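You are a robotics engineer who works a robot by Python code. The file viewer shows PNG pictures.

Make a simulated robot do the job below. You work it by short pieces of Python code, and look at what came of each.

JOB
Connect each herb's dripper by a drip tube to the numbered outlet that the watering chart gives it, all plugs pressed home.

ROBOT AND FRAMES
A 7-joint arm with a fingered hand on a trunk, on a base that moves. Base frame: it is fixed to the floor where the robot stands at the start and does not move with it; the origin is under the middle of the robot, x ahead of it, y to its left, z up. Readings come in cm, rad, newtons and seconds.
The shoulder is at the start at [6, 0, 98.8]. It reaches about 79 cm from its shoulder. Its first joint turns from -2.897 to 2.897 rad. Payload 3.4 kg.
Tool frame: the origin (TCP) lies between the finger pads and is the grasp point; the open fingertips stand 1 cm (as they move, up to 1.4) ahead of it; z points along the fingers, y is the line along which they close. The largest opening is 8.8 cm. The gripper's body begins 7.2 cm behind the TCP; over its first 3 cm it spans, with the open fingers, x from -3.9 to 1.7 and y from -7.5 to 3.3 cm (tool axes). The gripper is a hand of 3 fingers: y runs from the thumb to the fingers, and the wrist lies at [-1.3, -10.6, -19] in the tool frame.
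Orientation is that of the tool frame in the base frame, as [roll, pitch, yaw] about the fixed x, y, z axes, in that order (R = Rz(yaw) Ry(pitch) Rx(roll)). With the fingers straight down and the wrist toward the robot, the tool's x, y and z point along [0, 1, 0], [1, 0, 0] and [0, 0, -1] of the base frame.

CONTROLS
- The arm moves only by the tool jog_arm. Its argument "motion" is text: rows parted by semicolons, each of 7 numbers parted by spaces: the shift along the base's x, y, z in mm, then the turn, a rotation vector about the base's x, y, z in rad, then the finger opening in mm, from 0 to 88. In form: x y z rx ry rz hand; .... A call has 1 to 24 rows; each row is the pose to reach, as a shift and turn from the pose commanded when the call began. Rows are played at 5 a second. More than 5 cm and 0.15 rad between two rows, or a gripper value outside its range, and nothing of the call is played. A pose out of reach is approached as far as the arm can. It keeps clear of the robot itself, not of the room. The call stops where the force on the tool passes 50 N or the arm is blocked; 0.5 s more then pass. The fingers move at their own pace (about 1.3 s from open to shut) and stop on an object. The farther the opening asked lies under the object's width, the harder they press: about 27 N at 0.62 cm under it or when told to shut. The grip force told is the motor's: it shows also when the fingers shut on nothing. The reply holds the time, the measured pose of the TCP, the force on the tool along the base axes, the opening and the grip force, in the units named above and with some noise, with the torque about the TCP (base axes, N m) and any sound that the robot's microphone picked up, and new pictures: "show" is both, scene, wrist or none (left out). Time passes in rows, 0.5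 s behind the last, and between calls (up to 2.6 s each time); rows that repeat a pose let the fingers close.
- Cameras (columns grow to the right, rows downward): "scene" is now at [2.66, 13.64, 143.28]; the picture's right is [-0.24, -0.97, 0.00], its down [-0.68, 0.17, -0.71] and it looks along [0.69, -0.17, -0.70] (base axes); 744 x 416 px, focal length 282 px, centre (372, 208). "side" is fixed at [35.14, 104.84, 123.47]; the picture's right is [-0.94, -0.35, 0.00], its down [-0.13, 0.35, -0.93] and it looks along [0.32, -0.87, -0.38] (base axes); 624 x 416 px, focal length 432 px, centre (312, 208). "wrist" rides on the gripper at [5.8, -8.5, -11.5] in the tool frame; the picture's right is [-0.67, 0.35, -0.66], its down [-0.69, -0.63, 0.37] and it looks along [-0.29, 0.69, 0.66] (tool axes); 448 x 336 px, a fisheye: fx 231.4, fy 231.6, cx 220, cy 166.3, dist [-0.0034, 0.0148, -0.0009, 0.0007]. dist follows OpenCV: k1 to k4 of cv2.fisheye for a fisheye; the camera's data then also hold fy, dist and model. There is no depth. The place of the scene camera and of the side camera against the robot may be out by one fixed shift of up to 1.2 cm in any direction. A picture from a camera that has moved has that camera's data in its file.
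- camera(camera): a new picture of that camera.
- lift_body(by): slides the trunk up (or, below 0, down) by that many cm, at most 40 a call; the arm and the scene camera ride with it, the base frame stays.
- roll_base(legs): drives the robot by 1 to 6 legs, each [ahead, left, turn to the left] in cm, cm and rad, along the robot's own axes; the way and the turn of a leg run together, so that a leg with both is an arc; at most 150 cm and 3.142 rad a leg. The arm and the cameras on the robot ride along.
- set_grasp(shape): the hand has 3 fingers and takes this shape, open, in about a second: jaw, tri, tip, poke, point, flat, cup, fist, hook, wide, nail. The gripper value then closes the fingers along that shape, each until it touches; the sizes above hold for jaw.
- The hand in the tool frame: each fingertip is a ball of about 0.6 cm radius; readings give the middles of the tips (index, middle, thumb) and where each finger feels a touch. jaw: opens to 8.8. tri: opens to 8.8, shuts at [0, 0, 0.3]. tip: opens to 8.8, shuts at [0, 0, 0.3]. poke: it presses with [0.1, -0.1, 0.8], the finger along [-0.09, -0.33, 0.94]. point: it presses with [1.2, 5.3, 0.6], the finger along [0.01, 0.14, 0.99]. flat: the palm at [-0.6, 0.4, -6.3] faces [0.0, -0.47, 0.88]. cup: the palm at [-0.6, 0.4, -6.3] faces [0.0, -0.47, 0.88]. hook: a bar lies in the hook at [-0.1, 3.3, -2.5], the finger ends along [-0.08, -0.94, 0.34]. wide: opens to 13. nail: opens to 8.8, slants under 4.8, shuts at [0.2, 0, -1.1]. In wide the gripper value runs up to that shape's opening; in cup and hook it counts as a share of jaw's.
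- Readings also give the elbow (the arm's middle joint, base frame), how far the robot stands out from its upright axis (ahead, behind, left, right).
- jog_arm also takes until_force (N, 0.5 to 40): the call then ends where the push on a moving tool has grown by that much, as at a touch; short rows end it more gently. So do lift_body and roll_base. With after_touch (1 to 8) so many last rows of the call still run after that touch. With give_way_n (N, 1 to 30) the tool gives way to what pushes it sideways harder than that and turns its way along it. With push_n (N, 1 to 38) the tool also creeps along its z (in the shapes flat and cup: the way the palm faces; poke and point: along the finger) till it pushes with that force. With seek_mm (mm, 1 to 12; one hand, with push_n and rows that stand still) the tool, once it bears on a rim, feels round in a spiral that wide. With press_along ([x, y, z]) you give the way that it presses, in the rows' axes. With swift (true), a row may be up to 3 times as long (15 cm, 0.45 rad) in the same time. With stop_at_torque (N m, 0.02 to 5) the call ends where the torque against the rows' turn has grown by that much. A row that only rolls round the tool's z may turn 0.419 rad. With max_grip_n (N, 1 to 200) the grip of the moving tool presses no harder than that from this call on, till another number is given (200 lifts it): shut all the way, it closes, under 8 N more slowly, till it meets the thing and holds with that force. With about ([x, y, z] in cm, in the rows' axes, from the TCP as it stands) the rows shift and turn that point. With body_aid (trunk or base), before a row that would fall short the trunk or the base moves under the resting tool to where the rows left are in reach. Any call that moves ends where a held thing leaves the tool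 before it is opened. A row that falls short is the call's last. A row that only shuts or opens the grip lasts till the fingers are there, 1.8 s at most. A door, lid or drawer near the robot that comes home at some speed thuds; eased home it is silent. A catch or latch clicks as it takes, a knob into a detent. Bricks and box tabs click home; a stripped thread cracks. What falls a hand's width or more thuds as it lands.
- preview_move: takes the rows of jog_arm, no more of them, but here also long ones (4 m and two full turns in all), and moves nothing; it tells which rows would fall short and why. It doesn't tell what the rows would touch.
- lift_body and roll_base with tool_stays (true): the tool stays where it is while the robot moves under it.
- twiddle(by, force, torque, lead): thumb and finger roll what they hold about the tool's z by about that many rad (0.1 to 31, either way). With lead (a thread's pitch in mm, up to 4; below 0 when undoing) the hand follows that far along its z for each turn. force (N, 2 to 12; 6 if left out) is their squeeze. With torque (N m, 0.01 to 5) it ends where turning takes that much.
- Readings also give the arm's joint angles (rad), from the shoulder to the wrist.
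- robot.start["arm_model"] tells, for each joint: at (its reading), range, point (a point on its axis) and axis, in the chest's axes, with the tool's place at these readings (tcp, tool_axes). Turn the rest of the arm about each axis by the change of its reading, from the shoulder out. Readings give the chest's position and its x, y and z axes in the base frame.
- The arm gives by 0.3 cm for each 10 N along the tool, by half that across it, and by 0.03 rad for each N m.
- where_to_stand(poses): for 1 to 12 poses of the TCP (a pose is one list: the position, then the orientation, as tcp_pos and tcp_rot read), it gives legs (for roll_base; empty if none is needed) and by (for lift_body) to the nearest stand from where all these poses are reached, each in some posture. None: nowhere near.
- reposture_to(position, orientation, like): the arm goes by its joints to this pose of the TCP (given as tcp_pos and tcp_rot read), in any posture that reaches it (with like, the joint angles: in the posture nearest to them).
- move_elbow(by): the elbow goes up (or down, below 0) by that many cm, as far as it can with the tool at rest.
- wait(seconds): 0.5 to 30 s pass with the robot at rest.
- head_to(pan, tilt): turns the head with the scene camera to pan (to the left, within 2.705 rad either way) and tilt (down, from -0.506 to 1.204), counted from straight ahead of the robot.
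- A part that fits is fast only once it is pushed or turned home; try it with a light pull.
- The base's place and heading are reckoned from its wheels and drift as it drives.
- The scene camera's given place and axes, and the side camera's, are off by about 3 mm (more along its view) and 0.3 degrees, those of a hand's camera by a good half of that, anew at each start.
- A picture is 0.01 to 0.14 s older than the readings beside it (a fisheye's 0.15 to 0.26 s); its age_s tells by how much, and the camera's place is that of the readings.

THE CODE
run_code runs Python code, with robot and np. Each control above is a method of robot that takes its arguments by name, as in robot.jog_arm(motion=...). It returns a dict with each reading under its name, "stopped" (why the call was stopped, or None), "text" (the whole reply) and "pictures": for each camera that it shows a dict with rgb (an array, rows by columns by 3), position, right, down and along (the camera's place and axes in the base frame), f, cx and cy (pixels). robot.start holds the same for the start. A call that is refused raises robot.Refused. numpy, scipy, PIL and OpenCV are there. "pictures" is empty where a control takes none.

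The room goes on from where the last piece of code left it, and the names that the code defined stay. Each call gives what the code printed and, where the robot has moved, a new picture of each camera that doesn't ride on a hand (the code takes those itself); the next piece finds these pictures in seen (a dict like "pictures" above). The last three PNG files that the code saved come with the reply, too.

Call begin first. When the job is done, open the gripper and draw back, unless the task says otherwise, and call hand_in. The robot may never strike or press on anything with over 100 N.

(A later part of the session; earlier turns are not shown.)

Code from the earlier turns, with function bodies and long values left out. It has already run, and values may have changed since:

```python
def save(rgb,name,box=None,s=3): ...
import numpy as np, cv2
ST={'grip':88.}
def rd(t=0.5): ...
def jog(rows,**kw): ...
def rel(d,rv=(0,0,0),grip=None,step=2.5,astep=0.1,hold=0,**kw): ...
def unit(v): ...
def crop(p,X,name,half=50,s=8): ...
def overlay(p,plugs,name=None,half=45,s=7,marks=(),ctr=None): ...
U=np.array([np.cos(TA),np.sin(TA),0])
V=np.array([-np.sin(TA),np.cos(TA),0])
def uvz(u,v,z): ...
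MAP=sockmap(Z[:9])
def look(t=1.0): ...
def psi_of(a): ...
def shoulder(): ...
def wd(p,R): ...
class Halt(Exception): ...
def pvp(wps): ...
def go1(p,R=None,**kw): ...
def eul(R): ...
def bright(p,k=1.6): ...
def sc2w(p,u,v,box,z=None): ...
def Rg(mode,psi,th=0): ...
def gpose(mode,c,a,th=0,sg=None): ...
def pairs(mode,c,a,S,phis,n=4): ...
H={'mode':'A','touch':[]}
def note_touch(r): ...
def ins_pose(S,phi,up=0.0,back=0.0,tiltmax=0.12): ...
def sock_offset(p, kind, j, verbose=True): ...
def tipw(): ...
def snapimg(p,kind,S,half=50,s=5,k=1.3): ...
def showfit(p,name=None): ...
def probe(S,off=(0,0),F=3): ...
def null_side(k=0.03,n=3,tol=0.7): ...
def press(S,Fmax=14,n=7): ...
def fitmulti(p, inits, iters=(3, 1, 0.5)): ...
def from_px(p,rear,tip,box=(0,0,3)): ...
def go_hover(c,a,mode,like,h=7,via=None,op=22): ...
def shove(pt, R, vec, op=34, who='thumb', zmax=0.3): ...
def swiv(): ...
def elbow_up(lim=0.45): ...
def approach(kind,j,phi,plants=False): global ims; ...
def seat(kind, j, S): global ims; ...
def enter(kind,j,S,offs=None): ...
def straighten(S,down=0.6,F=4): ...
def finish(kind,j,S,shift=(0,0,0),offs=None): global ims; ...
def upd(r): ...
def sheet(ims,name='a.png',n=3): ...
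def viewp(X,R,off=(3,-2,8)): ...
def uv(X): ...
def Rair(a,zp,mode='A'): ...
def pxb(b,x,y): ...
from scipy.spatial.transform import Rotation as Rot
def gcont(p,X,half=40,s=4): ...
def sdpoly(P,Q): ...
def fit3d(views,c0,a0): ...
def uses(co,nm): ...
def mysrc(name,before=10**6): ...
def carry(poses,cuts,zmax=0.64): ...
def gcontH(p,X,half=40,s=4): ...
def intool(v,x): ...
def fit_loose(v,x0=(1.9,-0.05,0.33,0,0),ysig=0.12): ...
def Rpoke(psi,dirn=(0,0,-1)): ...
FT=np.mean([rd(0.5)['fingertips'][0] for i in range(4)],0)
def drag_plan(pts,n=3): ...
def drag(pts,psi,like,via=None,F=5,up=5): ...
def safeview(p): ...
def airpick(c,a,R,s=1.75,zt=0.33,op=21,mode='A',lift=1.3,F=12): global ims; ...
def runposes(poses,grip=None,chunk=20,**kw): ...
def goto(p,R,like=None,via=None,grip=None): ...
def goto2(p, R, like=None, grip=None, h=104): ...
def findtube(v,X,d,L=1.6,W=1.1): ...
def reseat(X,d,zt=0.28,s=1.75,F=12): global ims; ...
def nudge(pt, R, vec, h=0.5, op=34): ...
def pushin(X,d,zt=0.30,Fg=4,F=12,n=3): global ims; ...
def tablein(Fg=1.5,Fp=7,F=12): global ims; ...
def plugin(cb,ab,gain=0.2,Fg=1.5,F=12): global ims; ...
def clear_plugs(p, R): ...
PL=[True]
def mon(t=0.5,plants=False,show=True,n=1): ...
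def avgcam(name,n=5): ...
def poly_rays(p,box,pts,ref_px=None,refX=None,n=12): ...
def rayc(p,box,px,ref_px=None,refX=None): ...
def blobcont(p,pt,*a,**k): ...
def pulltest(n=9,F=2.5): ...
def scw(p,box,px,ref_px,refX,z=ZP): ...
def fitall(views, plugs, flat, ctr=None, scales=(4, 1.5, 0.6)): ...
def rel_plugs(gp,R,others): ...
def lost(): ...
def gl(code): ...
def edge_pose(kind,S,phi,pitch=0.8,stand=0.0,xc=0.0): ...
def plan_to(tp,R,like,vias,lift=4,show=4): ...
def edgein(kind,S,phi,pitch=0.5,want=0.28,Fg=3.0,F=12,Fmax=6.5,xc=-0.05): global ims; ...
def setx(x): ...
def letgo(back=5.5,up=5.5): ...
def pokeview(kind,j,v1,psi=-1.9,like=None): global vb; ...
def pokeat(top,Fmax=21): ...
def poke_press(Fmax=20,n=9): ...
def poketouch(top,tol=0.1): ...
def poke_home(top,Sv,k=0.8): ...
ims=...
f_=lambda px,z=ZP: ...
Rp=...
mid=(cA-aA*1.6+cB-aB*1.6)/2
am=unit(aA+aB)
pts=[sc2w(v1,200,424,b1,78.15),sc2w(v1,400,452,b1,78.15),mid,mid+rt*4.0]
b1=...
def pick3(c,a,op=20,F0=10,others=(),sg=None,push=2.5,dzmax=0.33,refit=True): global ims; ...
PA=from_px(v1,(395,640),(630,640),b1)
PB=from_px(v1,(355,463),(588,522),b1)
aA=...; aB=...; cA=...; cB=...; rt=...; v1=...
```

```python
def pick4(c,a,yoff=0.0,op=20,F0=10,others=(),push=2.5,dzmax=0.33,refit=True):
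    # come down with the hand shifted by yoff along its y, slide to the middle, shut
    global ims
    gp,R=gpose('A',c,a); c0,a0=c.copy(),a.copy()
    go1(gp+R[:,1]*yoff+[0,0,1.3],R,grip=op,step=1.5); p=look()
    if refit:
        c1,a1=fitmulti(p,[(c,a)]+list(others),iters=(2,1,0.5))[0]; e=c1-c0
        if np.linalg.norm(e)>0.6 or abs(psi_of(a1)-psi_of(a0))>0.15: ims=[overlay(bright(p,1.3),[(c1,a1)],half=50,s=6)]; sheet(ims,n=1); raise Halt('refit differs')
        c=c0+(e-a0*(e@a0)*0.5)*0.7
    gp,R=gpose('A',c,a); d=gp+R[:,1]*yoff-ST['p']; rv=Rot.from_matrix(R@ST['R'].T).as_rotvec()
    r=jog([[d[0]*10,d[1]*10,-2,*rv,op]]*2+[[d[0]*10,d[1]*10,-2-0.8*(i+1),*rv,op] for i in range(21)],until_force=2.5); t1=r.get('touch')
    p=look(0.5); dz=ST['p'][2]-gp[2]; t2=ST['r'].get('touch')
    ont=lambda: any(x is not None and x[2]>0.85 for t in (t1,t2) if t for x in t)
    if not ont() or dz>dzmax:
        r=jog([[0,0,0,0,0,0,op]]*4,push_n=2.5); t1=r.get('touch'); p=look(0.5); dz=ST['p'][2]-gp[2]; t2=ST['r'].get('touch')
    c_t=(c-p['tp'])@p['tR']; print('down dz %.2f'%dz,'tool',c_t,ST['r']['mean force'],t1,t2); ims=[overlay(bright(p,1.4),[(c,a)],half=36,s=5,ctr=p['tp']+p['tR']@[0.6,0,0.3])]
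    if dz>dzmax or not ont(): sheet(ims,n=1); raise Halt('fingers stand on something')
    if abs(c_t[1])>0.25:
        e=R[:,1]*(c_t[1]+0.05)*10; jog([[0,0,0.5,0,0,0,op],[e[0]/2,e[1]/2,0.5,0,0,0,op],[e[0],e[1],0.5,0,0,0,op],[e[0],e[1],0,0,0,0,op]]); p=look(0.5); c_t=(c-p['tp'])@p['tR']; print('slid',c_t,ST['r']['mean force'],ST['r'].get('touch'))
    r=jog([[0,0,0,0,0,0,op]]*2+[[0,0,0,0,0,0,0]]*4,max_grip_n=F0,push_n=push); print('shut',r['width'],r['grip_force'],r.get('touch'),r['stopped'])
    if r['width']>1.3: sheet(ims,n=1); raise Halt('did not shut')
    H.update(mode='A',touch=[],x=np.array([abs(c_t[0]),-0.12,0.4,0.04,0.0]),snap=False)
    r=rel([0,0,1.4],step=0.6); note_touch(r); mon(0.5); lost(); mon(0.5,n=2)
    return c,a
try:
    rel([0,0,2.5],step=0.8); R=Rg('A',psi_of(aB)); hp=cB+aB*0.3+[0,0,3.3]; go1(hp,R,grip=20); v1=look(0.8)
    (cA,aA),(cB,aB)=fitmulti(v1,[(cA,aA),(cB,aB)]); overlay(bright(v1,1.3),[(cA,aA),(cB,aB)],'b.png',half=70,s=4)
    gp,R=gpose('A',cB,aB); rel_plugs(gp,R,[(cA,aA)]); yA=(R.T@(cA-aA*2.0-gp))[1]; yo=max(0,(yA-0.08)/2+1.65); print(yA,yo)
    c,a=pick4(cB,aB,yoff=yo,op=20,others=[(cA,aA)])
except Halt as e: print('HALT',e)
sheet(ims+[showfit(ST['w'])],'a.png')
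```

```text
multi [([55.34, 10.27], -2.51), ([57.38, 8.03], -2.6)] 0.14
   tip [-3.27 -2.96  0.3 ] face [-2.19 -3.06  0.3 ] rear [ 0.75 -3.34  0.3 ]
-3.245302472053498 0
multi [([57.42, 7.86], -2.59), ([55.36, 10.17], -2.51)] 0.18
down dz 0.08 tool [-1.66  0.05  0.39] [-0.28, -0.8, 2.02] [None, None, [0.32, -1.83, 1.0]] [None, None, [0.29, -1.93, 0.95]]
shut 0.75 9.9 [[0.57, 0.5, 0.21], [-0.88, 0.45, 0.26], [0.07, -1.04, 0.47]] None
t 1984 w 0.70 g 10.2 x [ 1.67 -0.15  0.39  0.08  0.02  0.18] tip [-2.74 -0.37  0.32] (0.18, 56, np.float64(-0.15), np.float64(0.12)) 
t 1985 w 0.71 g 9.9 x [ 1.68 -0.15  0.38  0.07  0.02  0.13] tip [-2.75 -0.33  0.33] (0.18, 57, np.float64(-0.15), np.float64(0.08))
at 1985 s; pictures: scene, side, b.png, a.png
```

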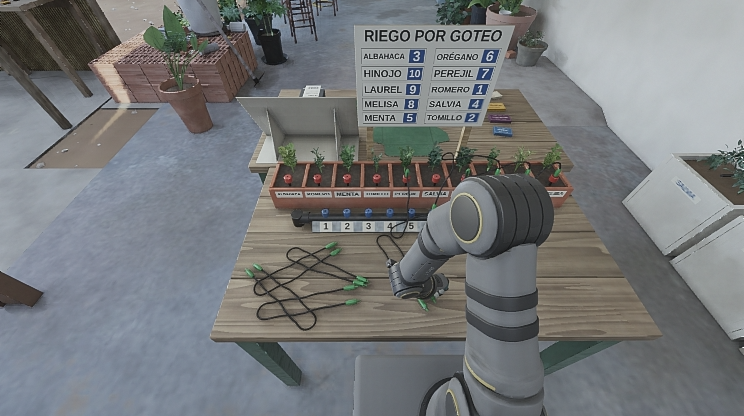

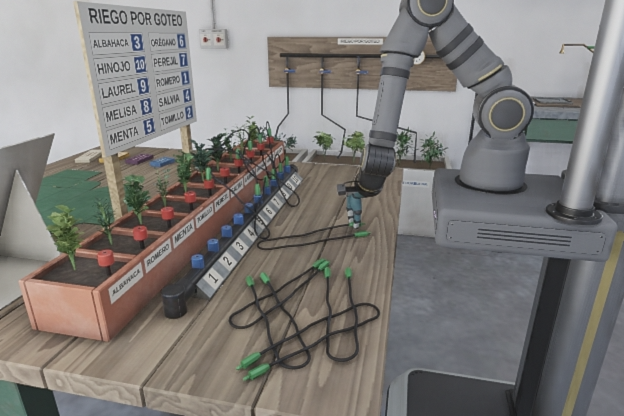

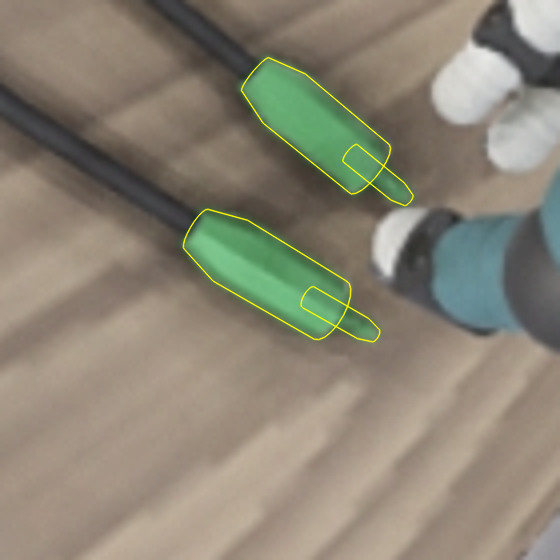

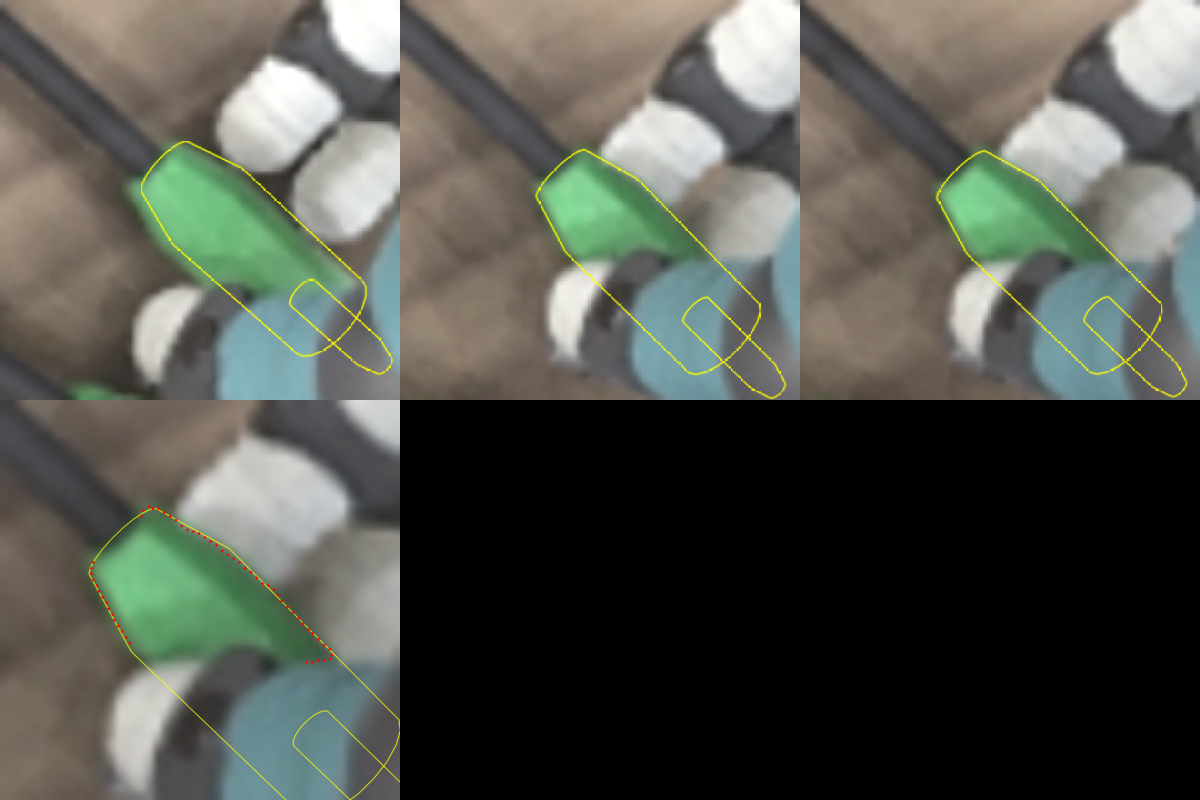

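```python
S=MAP['r'][5]+0.0; THMIN=-0.05
for f in (-0.4,-0.25,-0.1,0,0.1,0.25,0.4,0.6):
    tp,R=ins_pose(S,f,-1.1); print(f,clear_plugs(tp,R),round(wd(tp,R),1))
tp,R=ins_pose(S+V*6,0.0,4.0,3.5); print(clear_plugs(tp,R))
poses=plan_to(tp,R,[0.9,-1.2,1.2],[uvz(70,3,93),uvz(83,3,99)],lift=5)
```

```text
-0.4 (np.float64(0.58), ('b', 5, 3.0)) 55.8
-0.25 (np.float64(0.52), ('b', 5, 3.0)) 53.2
-0.1 (np.float64(0.47), ('b', 5, 3.0)) 51.0
0 (np.float64(0.44), ('b', 5, 3.0)) 49.8
0.1 (np.float64(0.41), ('b', 5, 3.0)) 48.8
0.25 (np.float64(0.37), ('b', 5, 3.0)) 47.8
0.4 (np.float64(0.34), ('b', 5, 3.0)) 47.5
0.6 (np.float64(0.43), ('b', 5, 3.0)) 48.1
(np.float64(5.55), ('r', 4, 3.0))
0 [59.    8.68 81.92] plug [-0.89 -0.46 -0.01] low 80.9 [ 0.03  0.52  0.35  2.45  1.61 -0.81 -0.27]
4 [61.8   9.62 87.44] plug [-0.87 -0.44 -0.23] low 86.5 [ 0.16  0.33  0.51  2.52  1.54 -0.85 -0.14]
8 [67.62 11.32 91.89] plug [-0.79 -0.36 -0.49] low 91.0 [ 0.03  0.32  0.42  2.43  1.42 -0.94  0.12]
12 [73.91 12.35 95.25] plug [-0.66 -0.26 -0.7 ] low 94.3 [-0.13  0.41  0.25  2.27  1.31 -1.01  0.36]
16 [80.36 13.17 98.25] plug [-0.47 -0.16 -0.87] low 97.4 [-0.21  0.55  0.13  2.06  1.2  -1.09  0.59]
20 [87.   13.32 97.99] plug [-0.19 -0.04 -0.98] low 94.2 [-0.25  0.84  0.03  1.76  1.04 -1.19  0.92]
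22 [90.36 13.29 97.32] plug [-0.    0.03 -1.  ] low 90.4 [-0.24  1.02 -0.    1.55  0.95 -1.25  1.1 ]
clear 7.2
every row is in reach 23
at 1985 s; pictures: scene, side
```

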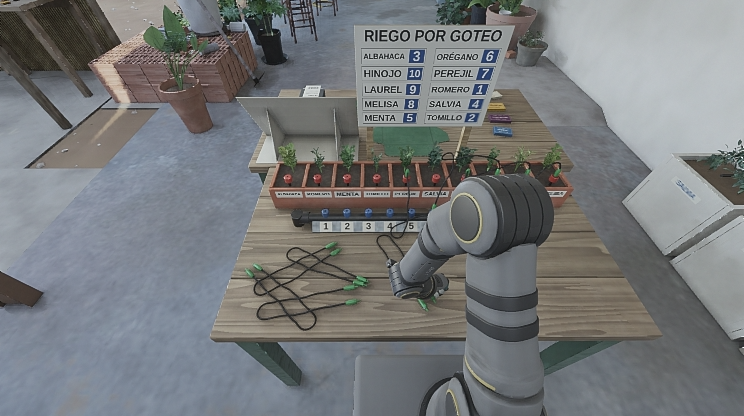

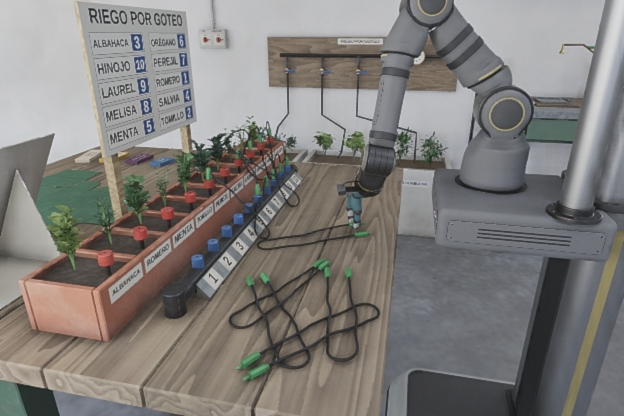

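```python
ims=[]
try:
    carry(poses,[7,13,18]); PL[0]=True; p=look(0.6); d=sock_offset(p,'r',5)
except Halt as e: print('HALT',e)
sheet(ims,'a.png'); save(ST['w']['rgb'],'b.png',None,2.2); crop(avgcam('side',3),uvz(86,0,90),'c.png',65,6.5)
```

```text
t 1988 w 0.71 g 9.8 x [ 1.67 -0.17  0.35  0.05  0.03  0.19] tip [-2.74 -0.31  0.26] (0.13, 57, np.float64(-0.18), np.float64(0.07)) 
t 1990 w 0.71 g 10.4 x [ 1.66 -0.17  0.34  0.06  0.08  0.15] tip [-2.73 -0.33  0.12] (0.15, 59, np.float64(-0.18), np.float64(0.07)) 
t 1992 w 0.72 g 9.7 x [ 1.65 -0.17  0.37  0.06  0.12  0.02] tip [-2.71 -0.33  0.05] (0.19, 59, np.float64(-0.18), np.float64(0.07)) 
t 1995 w 0.69 g 9.9 x [ 1.66 -0.17  0.37  0.06  0.14 -0.24] tip [-2.7  -0.34 -0.  ] (0.38, 75, np.float64(-0.16), np.float64(0.07)) 
   offset [-0.05 -0.02 -0.03] holes [] outlines ['b4', 'b5', 'r4'] 0.7
at 1995 s; pictures: scene, side, a.png, b.png, c.png
```

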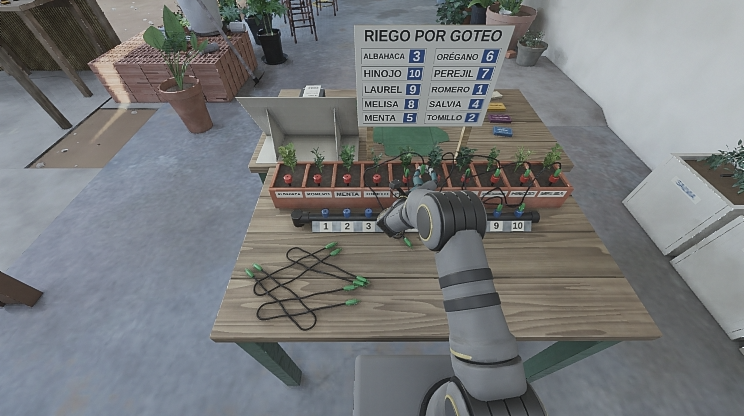

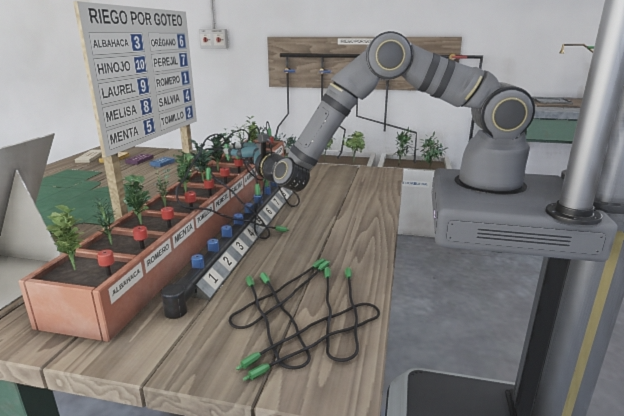

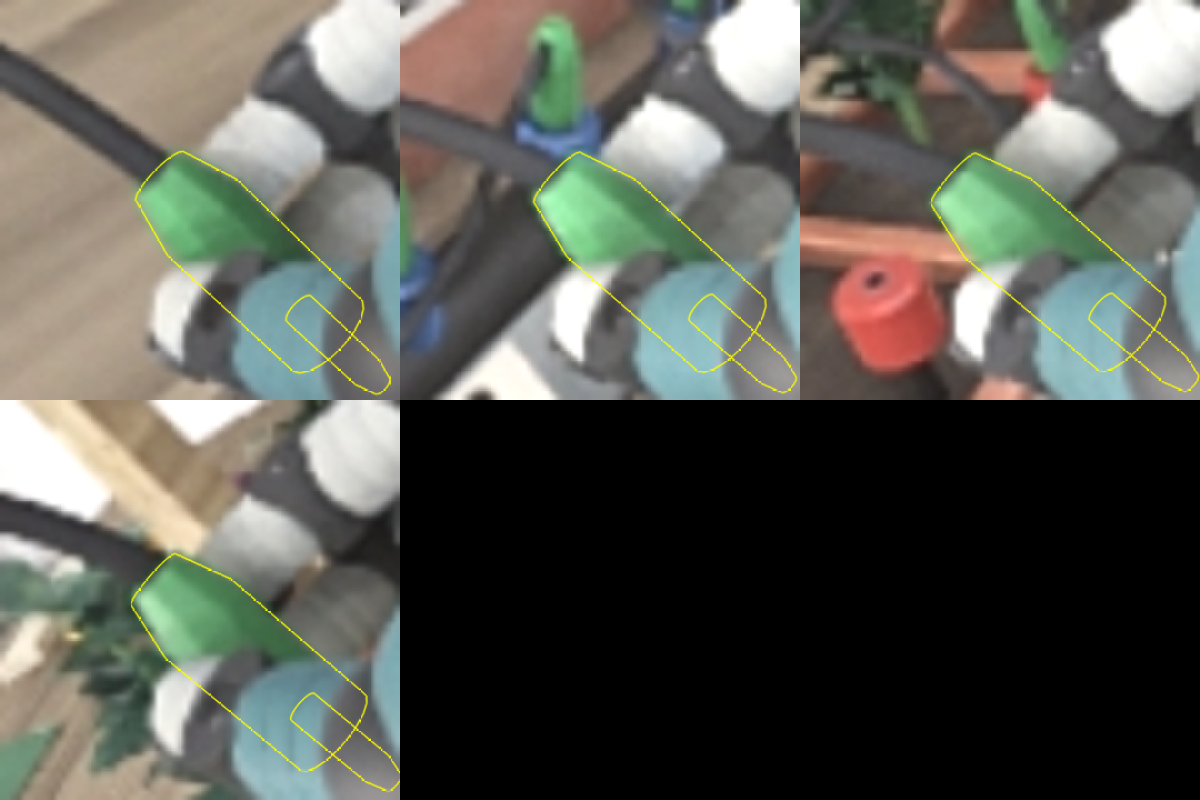

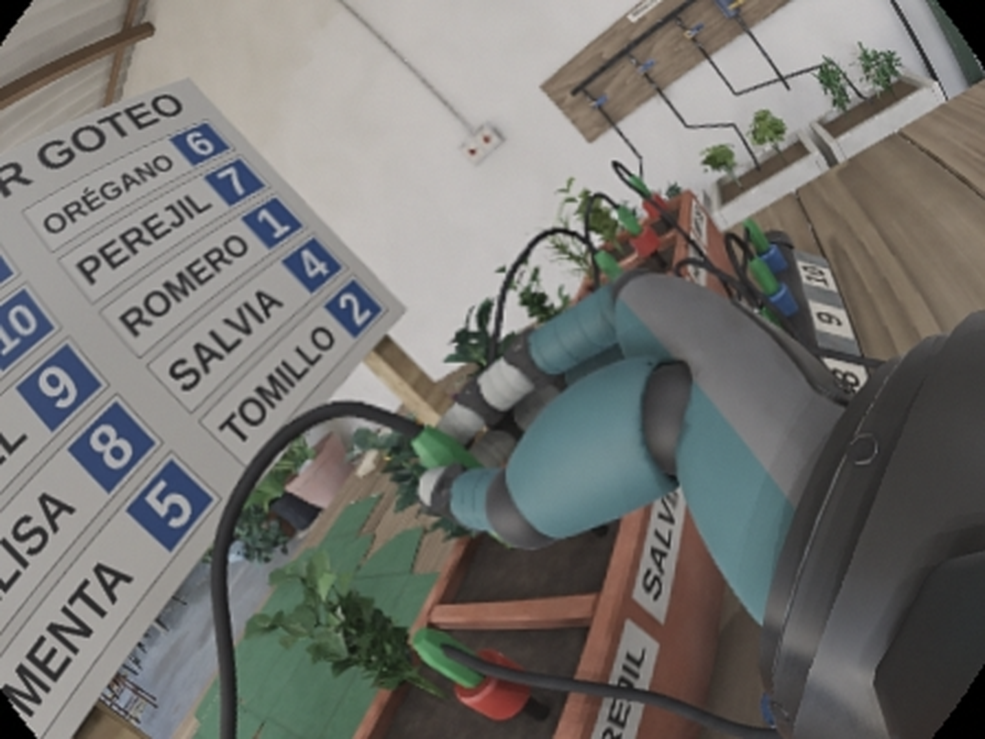

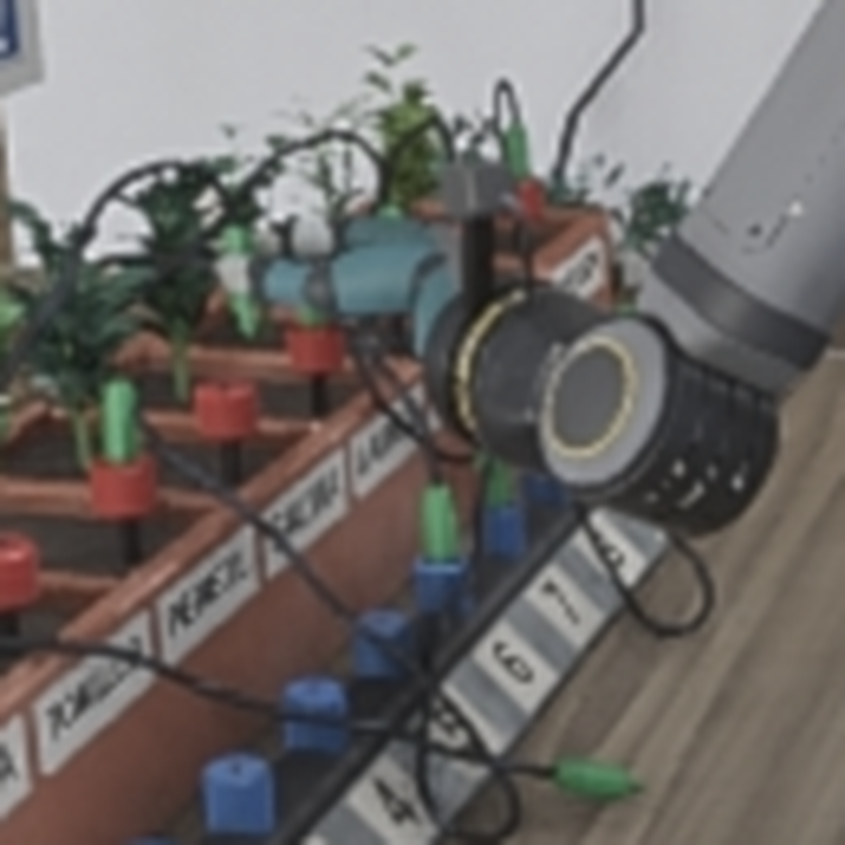

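```python
THMIN=0.0; ims=[]; xk=np.array([1.66,-0.17,0.37,0.06,0.13]); setx(xk)
try:
    tp,R=ins_pose(S+V*4.5,0.05,2.0,3.0); go1(tp,R,step=1.2)
    tp,R=ins_pose(S+V*0.5,0.05,1.6,2.0); go1(tp,R,step=1.0); p=look(0.7); ims.append(intool(p,xk)); d1=sock_offset(p,'r',5); print(ST['r']['mean force'])
    S=MAP['r'][5]+(d+d1)/2
    tp,R=ins_pose(S,0.05,0.6); go1(tp,R,step=0.6); p=look(0.7); ims.append(intool(p,xk)); d2=sock_offset(p,'r',5); print(ST['r']['mean force'],ST['r']['moment'])
    print('tip-S',uv(tipw())-uv(S),uv(ST['R']@H['a']),ST['r']['width']); ims.append(snapimg(p,'r',S,half=45,s=4))
except Halt as e: print('HALT',e)
sheet(ims,'a.png'); crop(avgcam('side',5),S,'c.png',20,20); save(ST['w']['rgb'],'b.png',None,2.2)
```

```text
offset [-0.02  0.05 -0.09] holes ['r5'] outlines ['b5', 'r5'] 0.57
[0.34, 0.13, -0.23]
   offset [-0.    0.05 -0.09] holes [] outlines ['b5', 'b6', 'r5'] 0.4
[0.09, -0.72, -0.1] [0.05, -0.02, 0.01]
tip-S [ 0.31 -0.15  0.51] [-0.13  0.01 -0.99] 0.73
at 2001 s; pictures: scene, side, a.png, c.png, b.png
```

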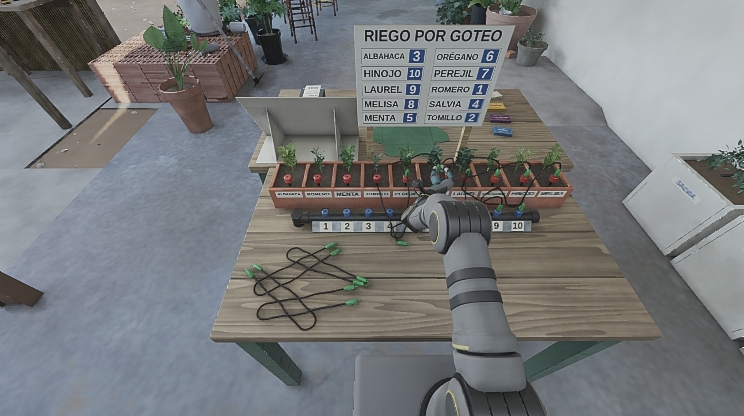

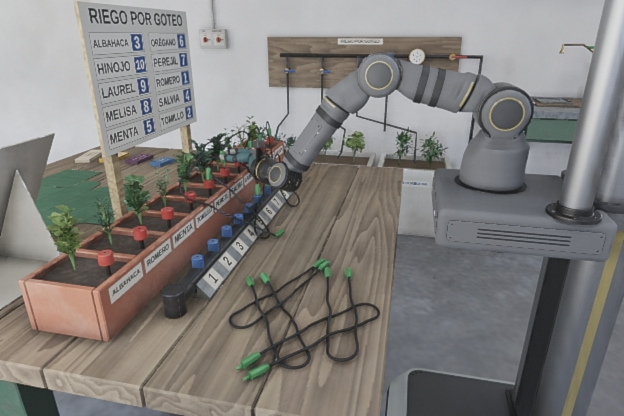

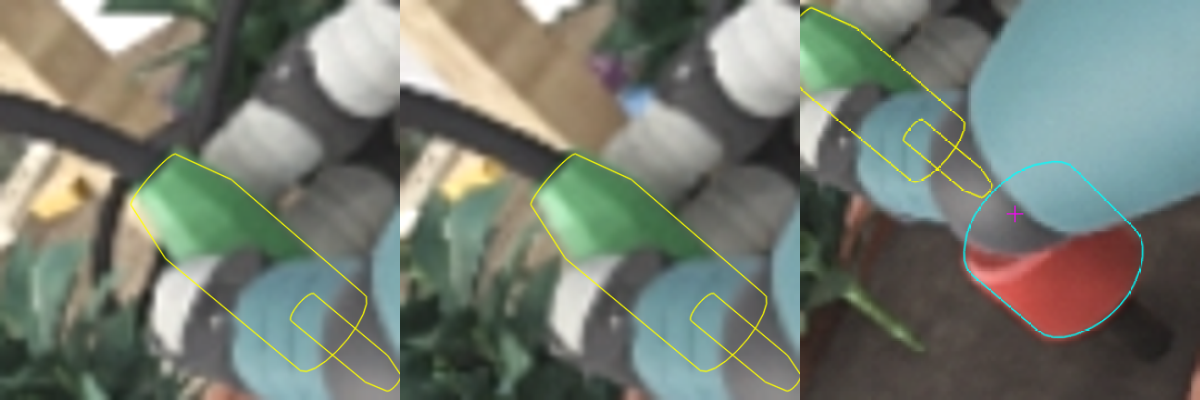

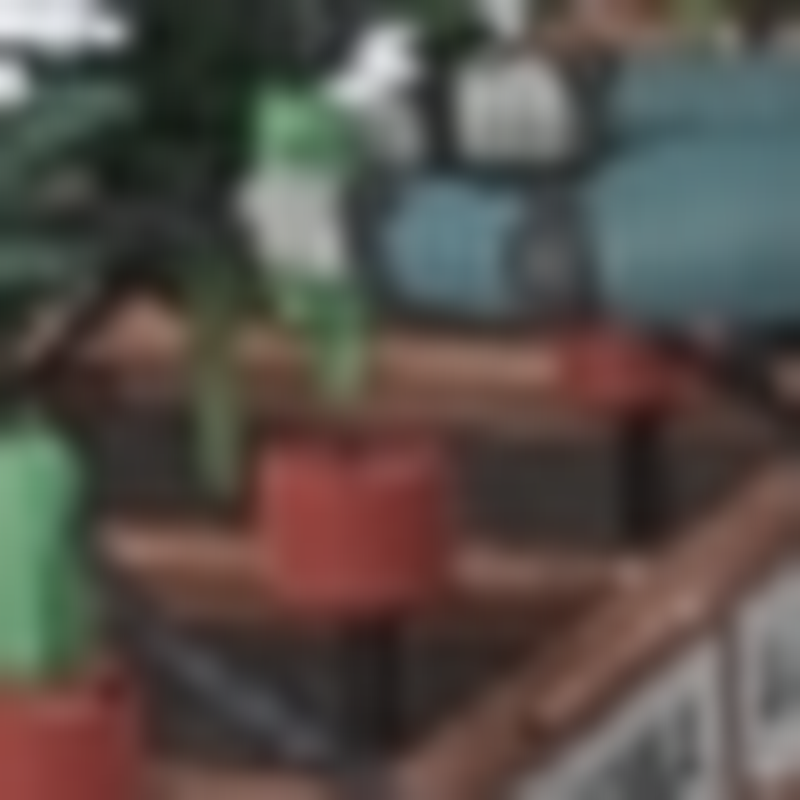

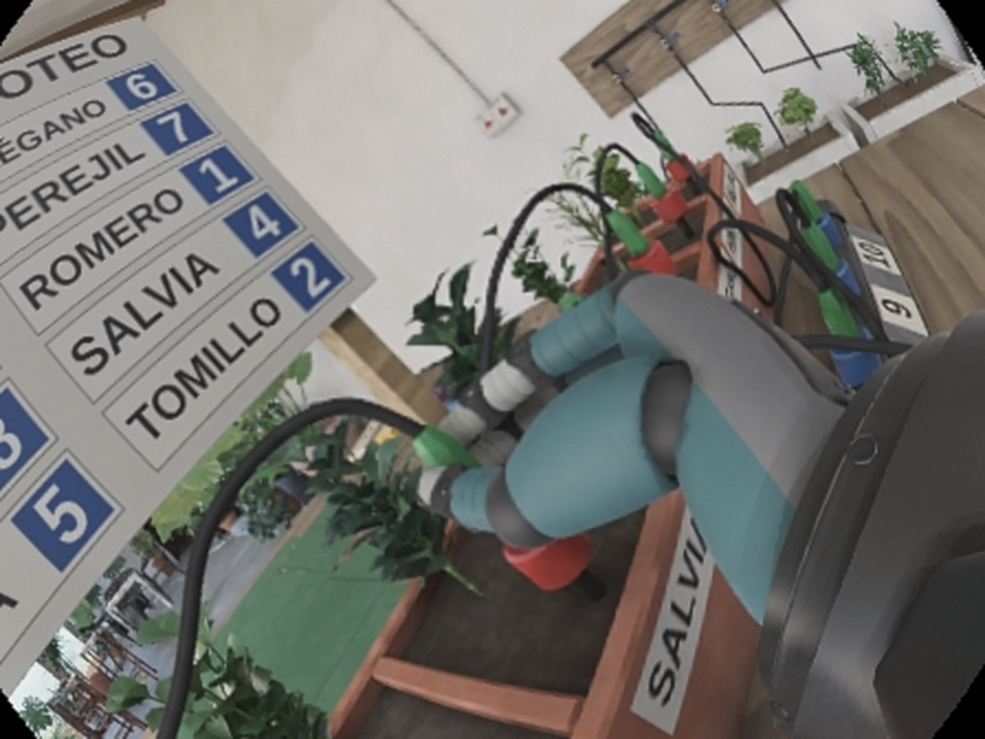

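```python
ims=[]; H['snap']=False; S1=S+U*0.15
dep,p=probe(S1,F=2.5); ims.append(intool(p,xk)); print(ST['r']['touch'],ST['r']['moment'])
sheet(ims,'a.png'); crop(avgcam('side',5),S,'c.png',20,20)
```

```text
probe off [0 0] -> tip-S [-0.17  0.05 -0.18] F [0.48, -0.7, -0.24] w 0.76 stopped  
[[0.39, 0.51, 0.27], [-0.88, 0.55, 0.3], [-0.01, -0.74, 0.32]] [-0.03, -0.04, 0.0]
at 2005 s; pictures: scene, side, a.png, c.png
```

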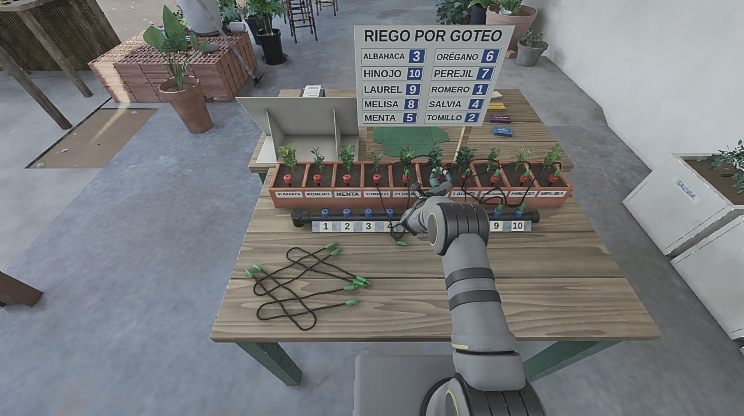

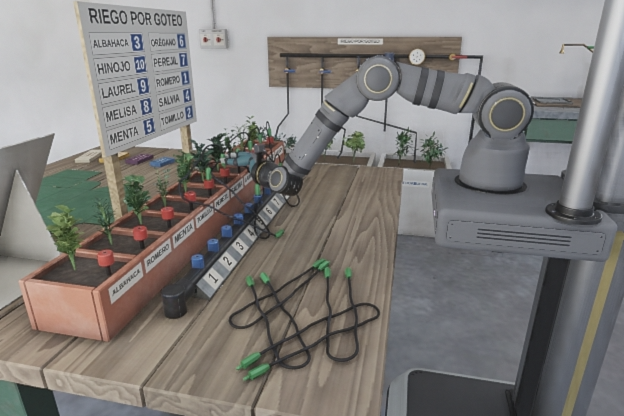

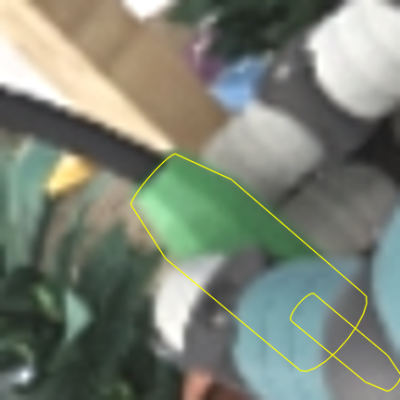

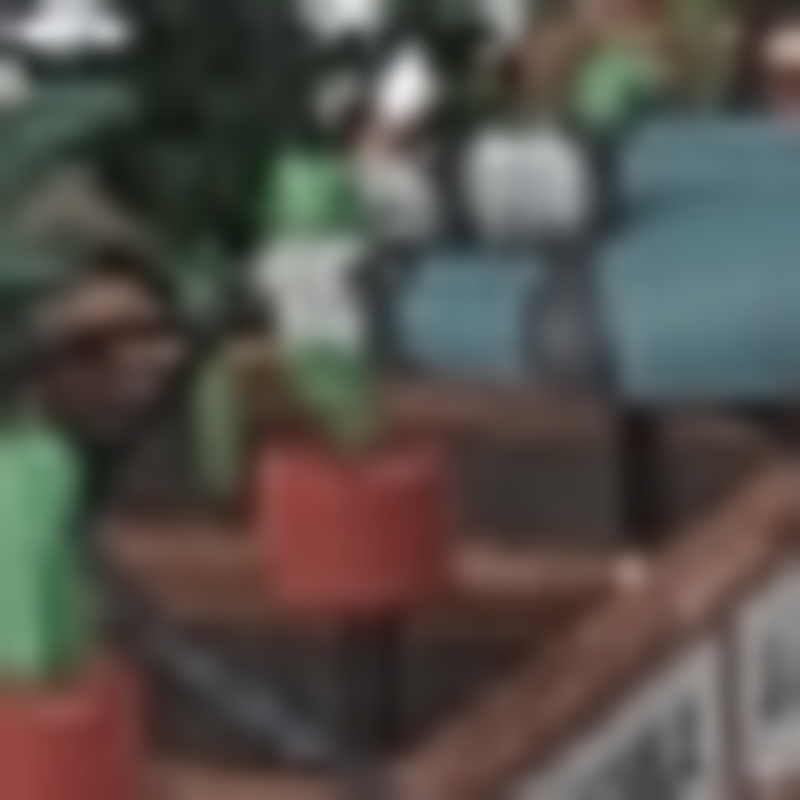

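```python
def sink(e,down=0.55,F=5):
    n=int(down/0.06); r=jog([[e[0]*10*min(1,(i+1)/6),e[1]*10*min(1,(i+1)/6),-0.6*(i+1),0,0,0,0] for i in range(n)],until_force=F); p=look(0.6)
    print('sink',r['stopped'] is not None,ST['r']['mean force'],ST['r']['moment'],ST['r']['width'],'depth %.2f'%(S-tipw())[2]); return p
ims=[]; p=sink(-U*0.36-V*0.03); ims.append(intool(p,xk)); print(ST['r']['touch'])
sheet(ims,'a.png'); crop(avgcam('side',5),S,'c.png',20,20)
```

```text
sink False [1.76, -0.7, 3.89] [-0.04, -0.07, 0.01] 0.76 depth 0.59
[[0.37, 0.47, 0.26], [-0.89, 0.46, 0.28], [-0.03, -0.74, 0.29]]
at 2008 s; pictures: scene, side, a.png, c.png
```

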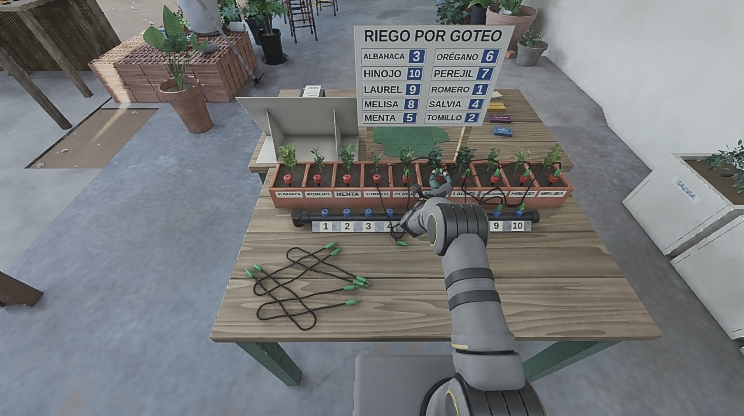

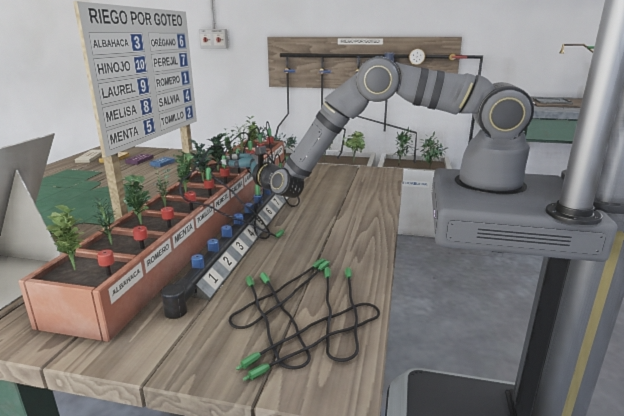

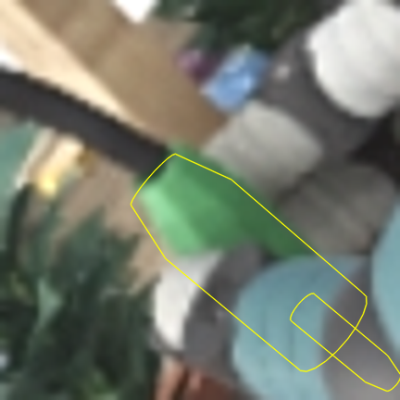

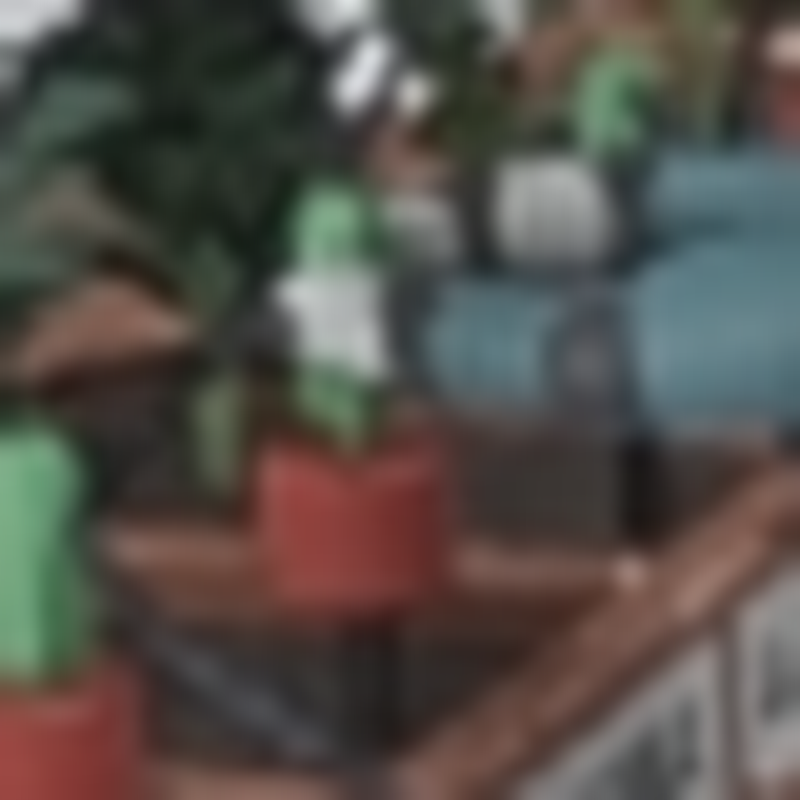

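```python
jog([[0,0,0,0,0,0,0]],max_grip_n=22); null_side(n=1,tol=2.0); press(S,Fmax=16,n=8)
p=look(0.5); sheet([intool(p,xk)],'a.png'); crop(avgcam('side',5),S,'c.png',20,20); print(H['snap'],ST['r']['moment'])
```

```text
side force [ 1.62 -1.94  3.66]
  press [ 1.21 -1.49  6.37] depth 0.65 0.56 [] 
  press [ 1.63 -1.53  8.17] depth 0.74 0.56 [] 
  press [ 1.   -2.04 10.92] depth 0.88 0.57 [] 
  press [ 1.31 -2.03 13.02] depth 0.93 0.57 [] 
  press [ 0.39 -1.5  14.6 ] depth 1.17 0.57 [] 
  press [ 0.06 -0.23 15.  ] depth 1.36 0.57 [] 
False [-0.03, -0.03, 0.0]
at 2018 s; pictures: scene, side, a.png, c.png
```

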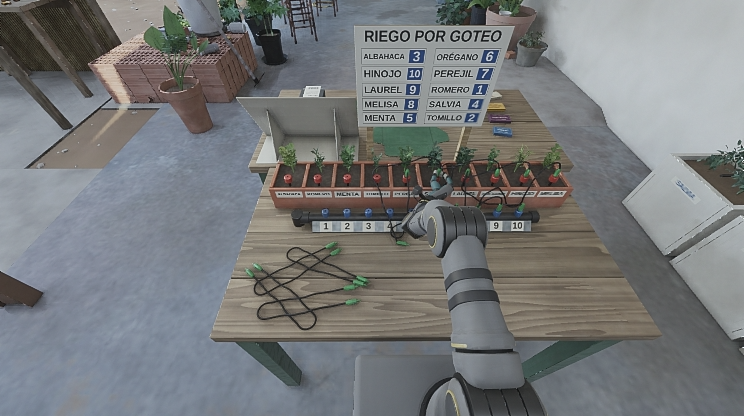

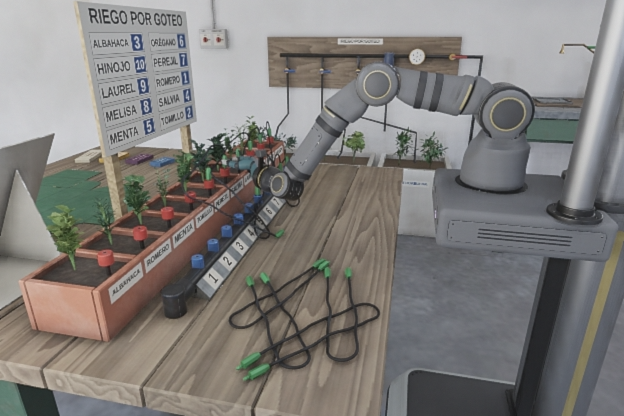

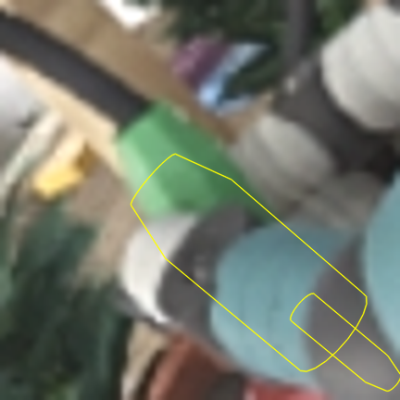

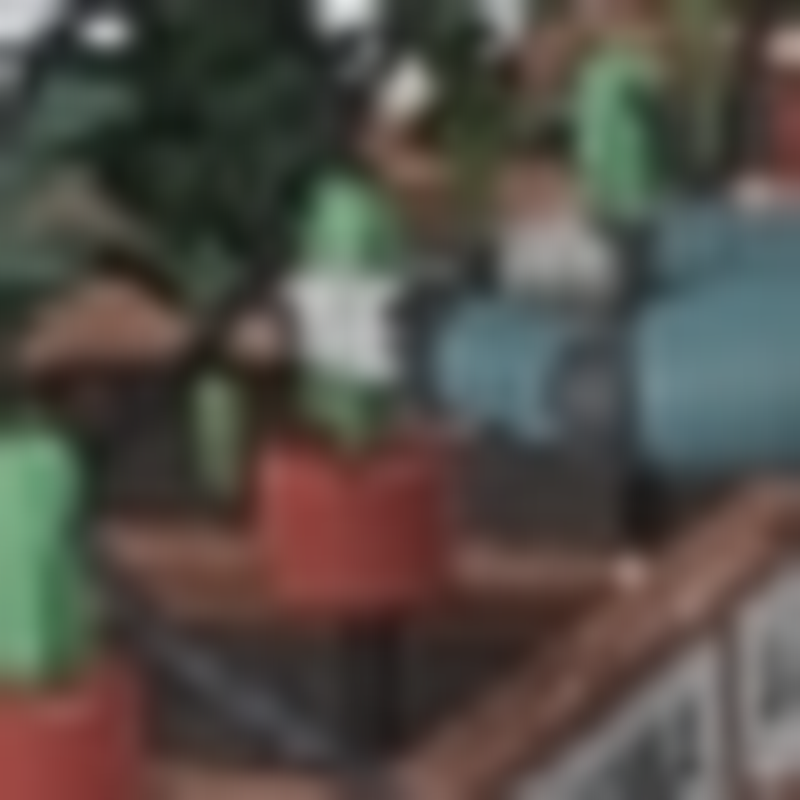

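```python
def regrasp_high(S,gap=0.48,s=2.15,F=25,zt=0.2,yc=-0.1):
    fz=max(0,ST['r']['mean force'][2]-2); jog([[0,0,fz*0.3,0,0,0,0],[0,0,fz*0.5,0,0,0,0],[0,0,fz*0.5,0,0,0,0]]); jog([[0,0,0,0,0,0,21]]*3); look(0.6)
    R=ST['R']; tp=S+[0,0,gap+s]-R@np.array([0,yc,zt]); go1(tp,R,step=0.4,grip=21); look(0.7); e=tp-ST['p']; rel(e*0.8); p=look(0.7); print('at',R.T@(ST['p']-tp),ST['r'].get('touch'))
    im=intool(p,[s,yc,zt,0,0])
    H.update(touch=[],x=np.array([s,yc,zt,0,0.0,0.0])); setx([s,yc,zt,0,0.0]); return im
ims=[regrasp_high(S+U*0.05)]; sheet(ims,'a.png'); crop(avgcam('side',5),S,'c.png',20,20)
```

```text
at [ 0.   -0.02  0.08] None
at 2025 s; pictures: scene, side, a.png, c.png
```

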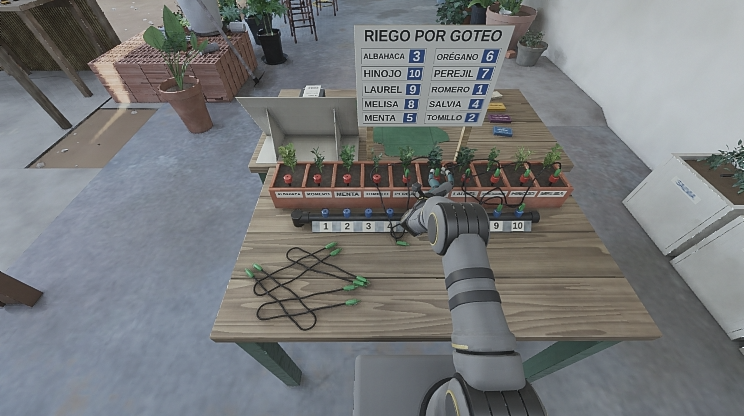

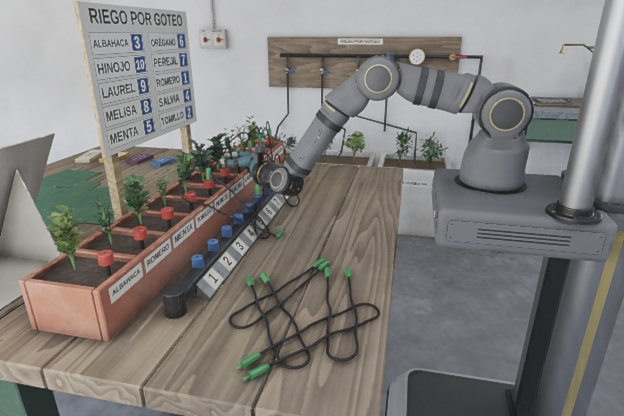

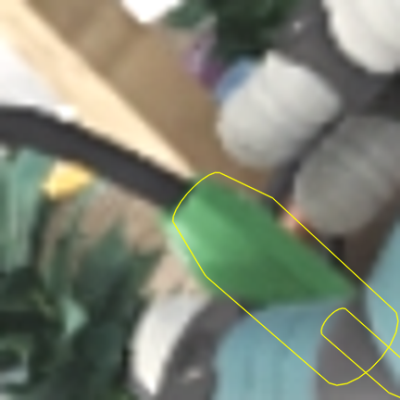

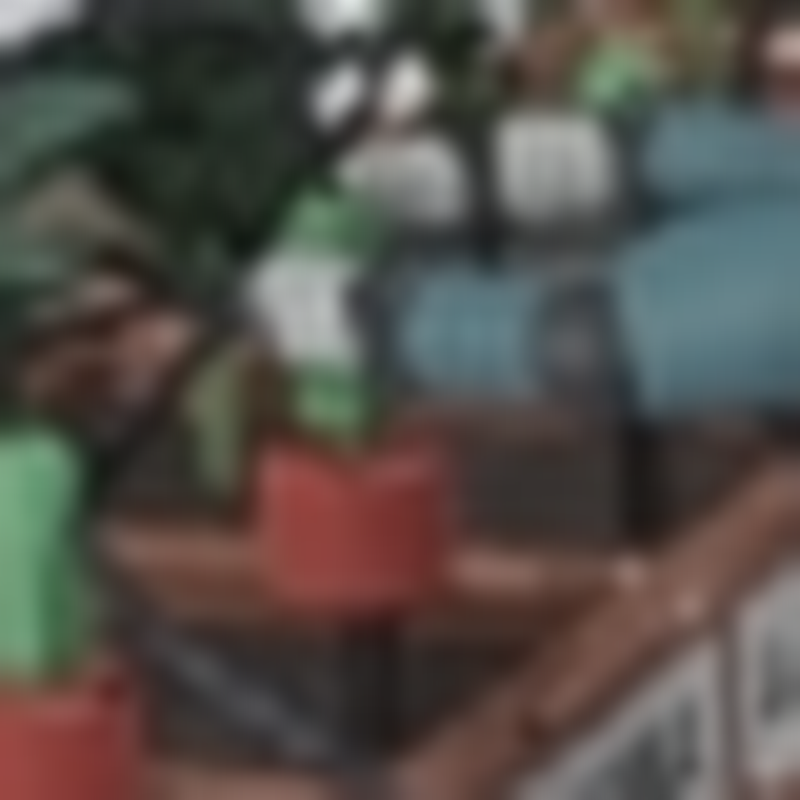

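```python
def press2(S,Fmax=20,n=9,dmax=1.55):
    f=np.array(ST['r']['mean force'])
    for i in range(n):
        k=0.2 if np.hypot(*f[:2])>1.2 else 0
        r=jog([[f[0]*k,f[1]*k,-1.2,0,0,0,0],[f[0]*k,f[1]*k,-2.6,0,0,0,0]],until_force=15); rr=rd(0.5); f=np.array(rr['mean force'])
        print('  press',f,'depth %.2f'%(S-tipw())[2],rr['width'],[None if t is None else t[0] for t in rr.get('touch') or []])
        if H.get('snap') or f[2]>Fmax or not rr.get('touch') or (S-tipw())[2]>dmax: break
    return H.get('snap',False)
r=jog([[0,0,0,0,0,0,0]]*4,max_grip_n=25); print(r['width'],r['grip_force'],r.get('touch'),r.get('mean force'))
rel(-U*0.12); p=look(0.5); ims=[intool(p,H['x'][:5])]; print(ST['r']['mean force'])
press2(S); p=look(0.5); ims.append(intool(p,H['x'][:5])); sheet(ims,'a.png'); crop(avgcam('side',5),S,'c.png',20,20); print(H['snap'],ST['r']['moment'])
```

```text
0.34 25.2 [[0.45, 0.37, 0.25], [-0.9, 0.6, 0.37], [-0.06, -0.76, 0.3]] [-0.13, 0.13, 0.61]
[1.22, 1.14, -0.11]
  press [0.95 0.54 4.14] depth 0.58 0.31 [0.42, -1.0, 0.0]
  press [0.97 0.08 5.43] depth 0.60 0.31 [0.43, -0.97, -0.06]
  press [ 0.39 -0.24  9.87] depth 0.77 0.31 [0.51, -0.94, 0.04]
   ** heard snap 2033.7
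  press [ 2.06 -1.05  8.05] depth 1.19 0.31 [0.41, -0.94, 0.05]
True [-0.04, -0.05, 0.0]
at 2035 s; pictures: scene, side, a.png, c.png
```

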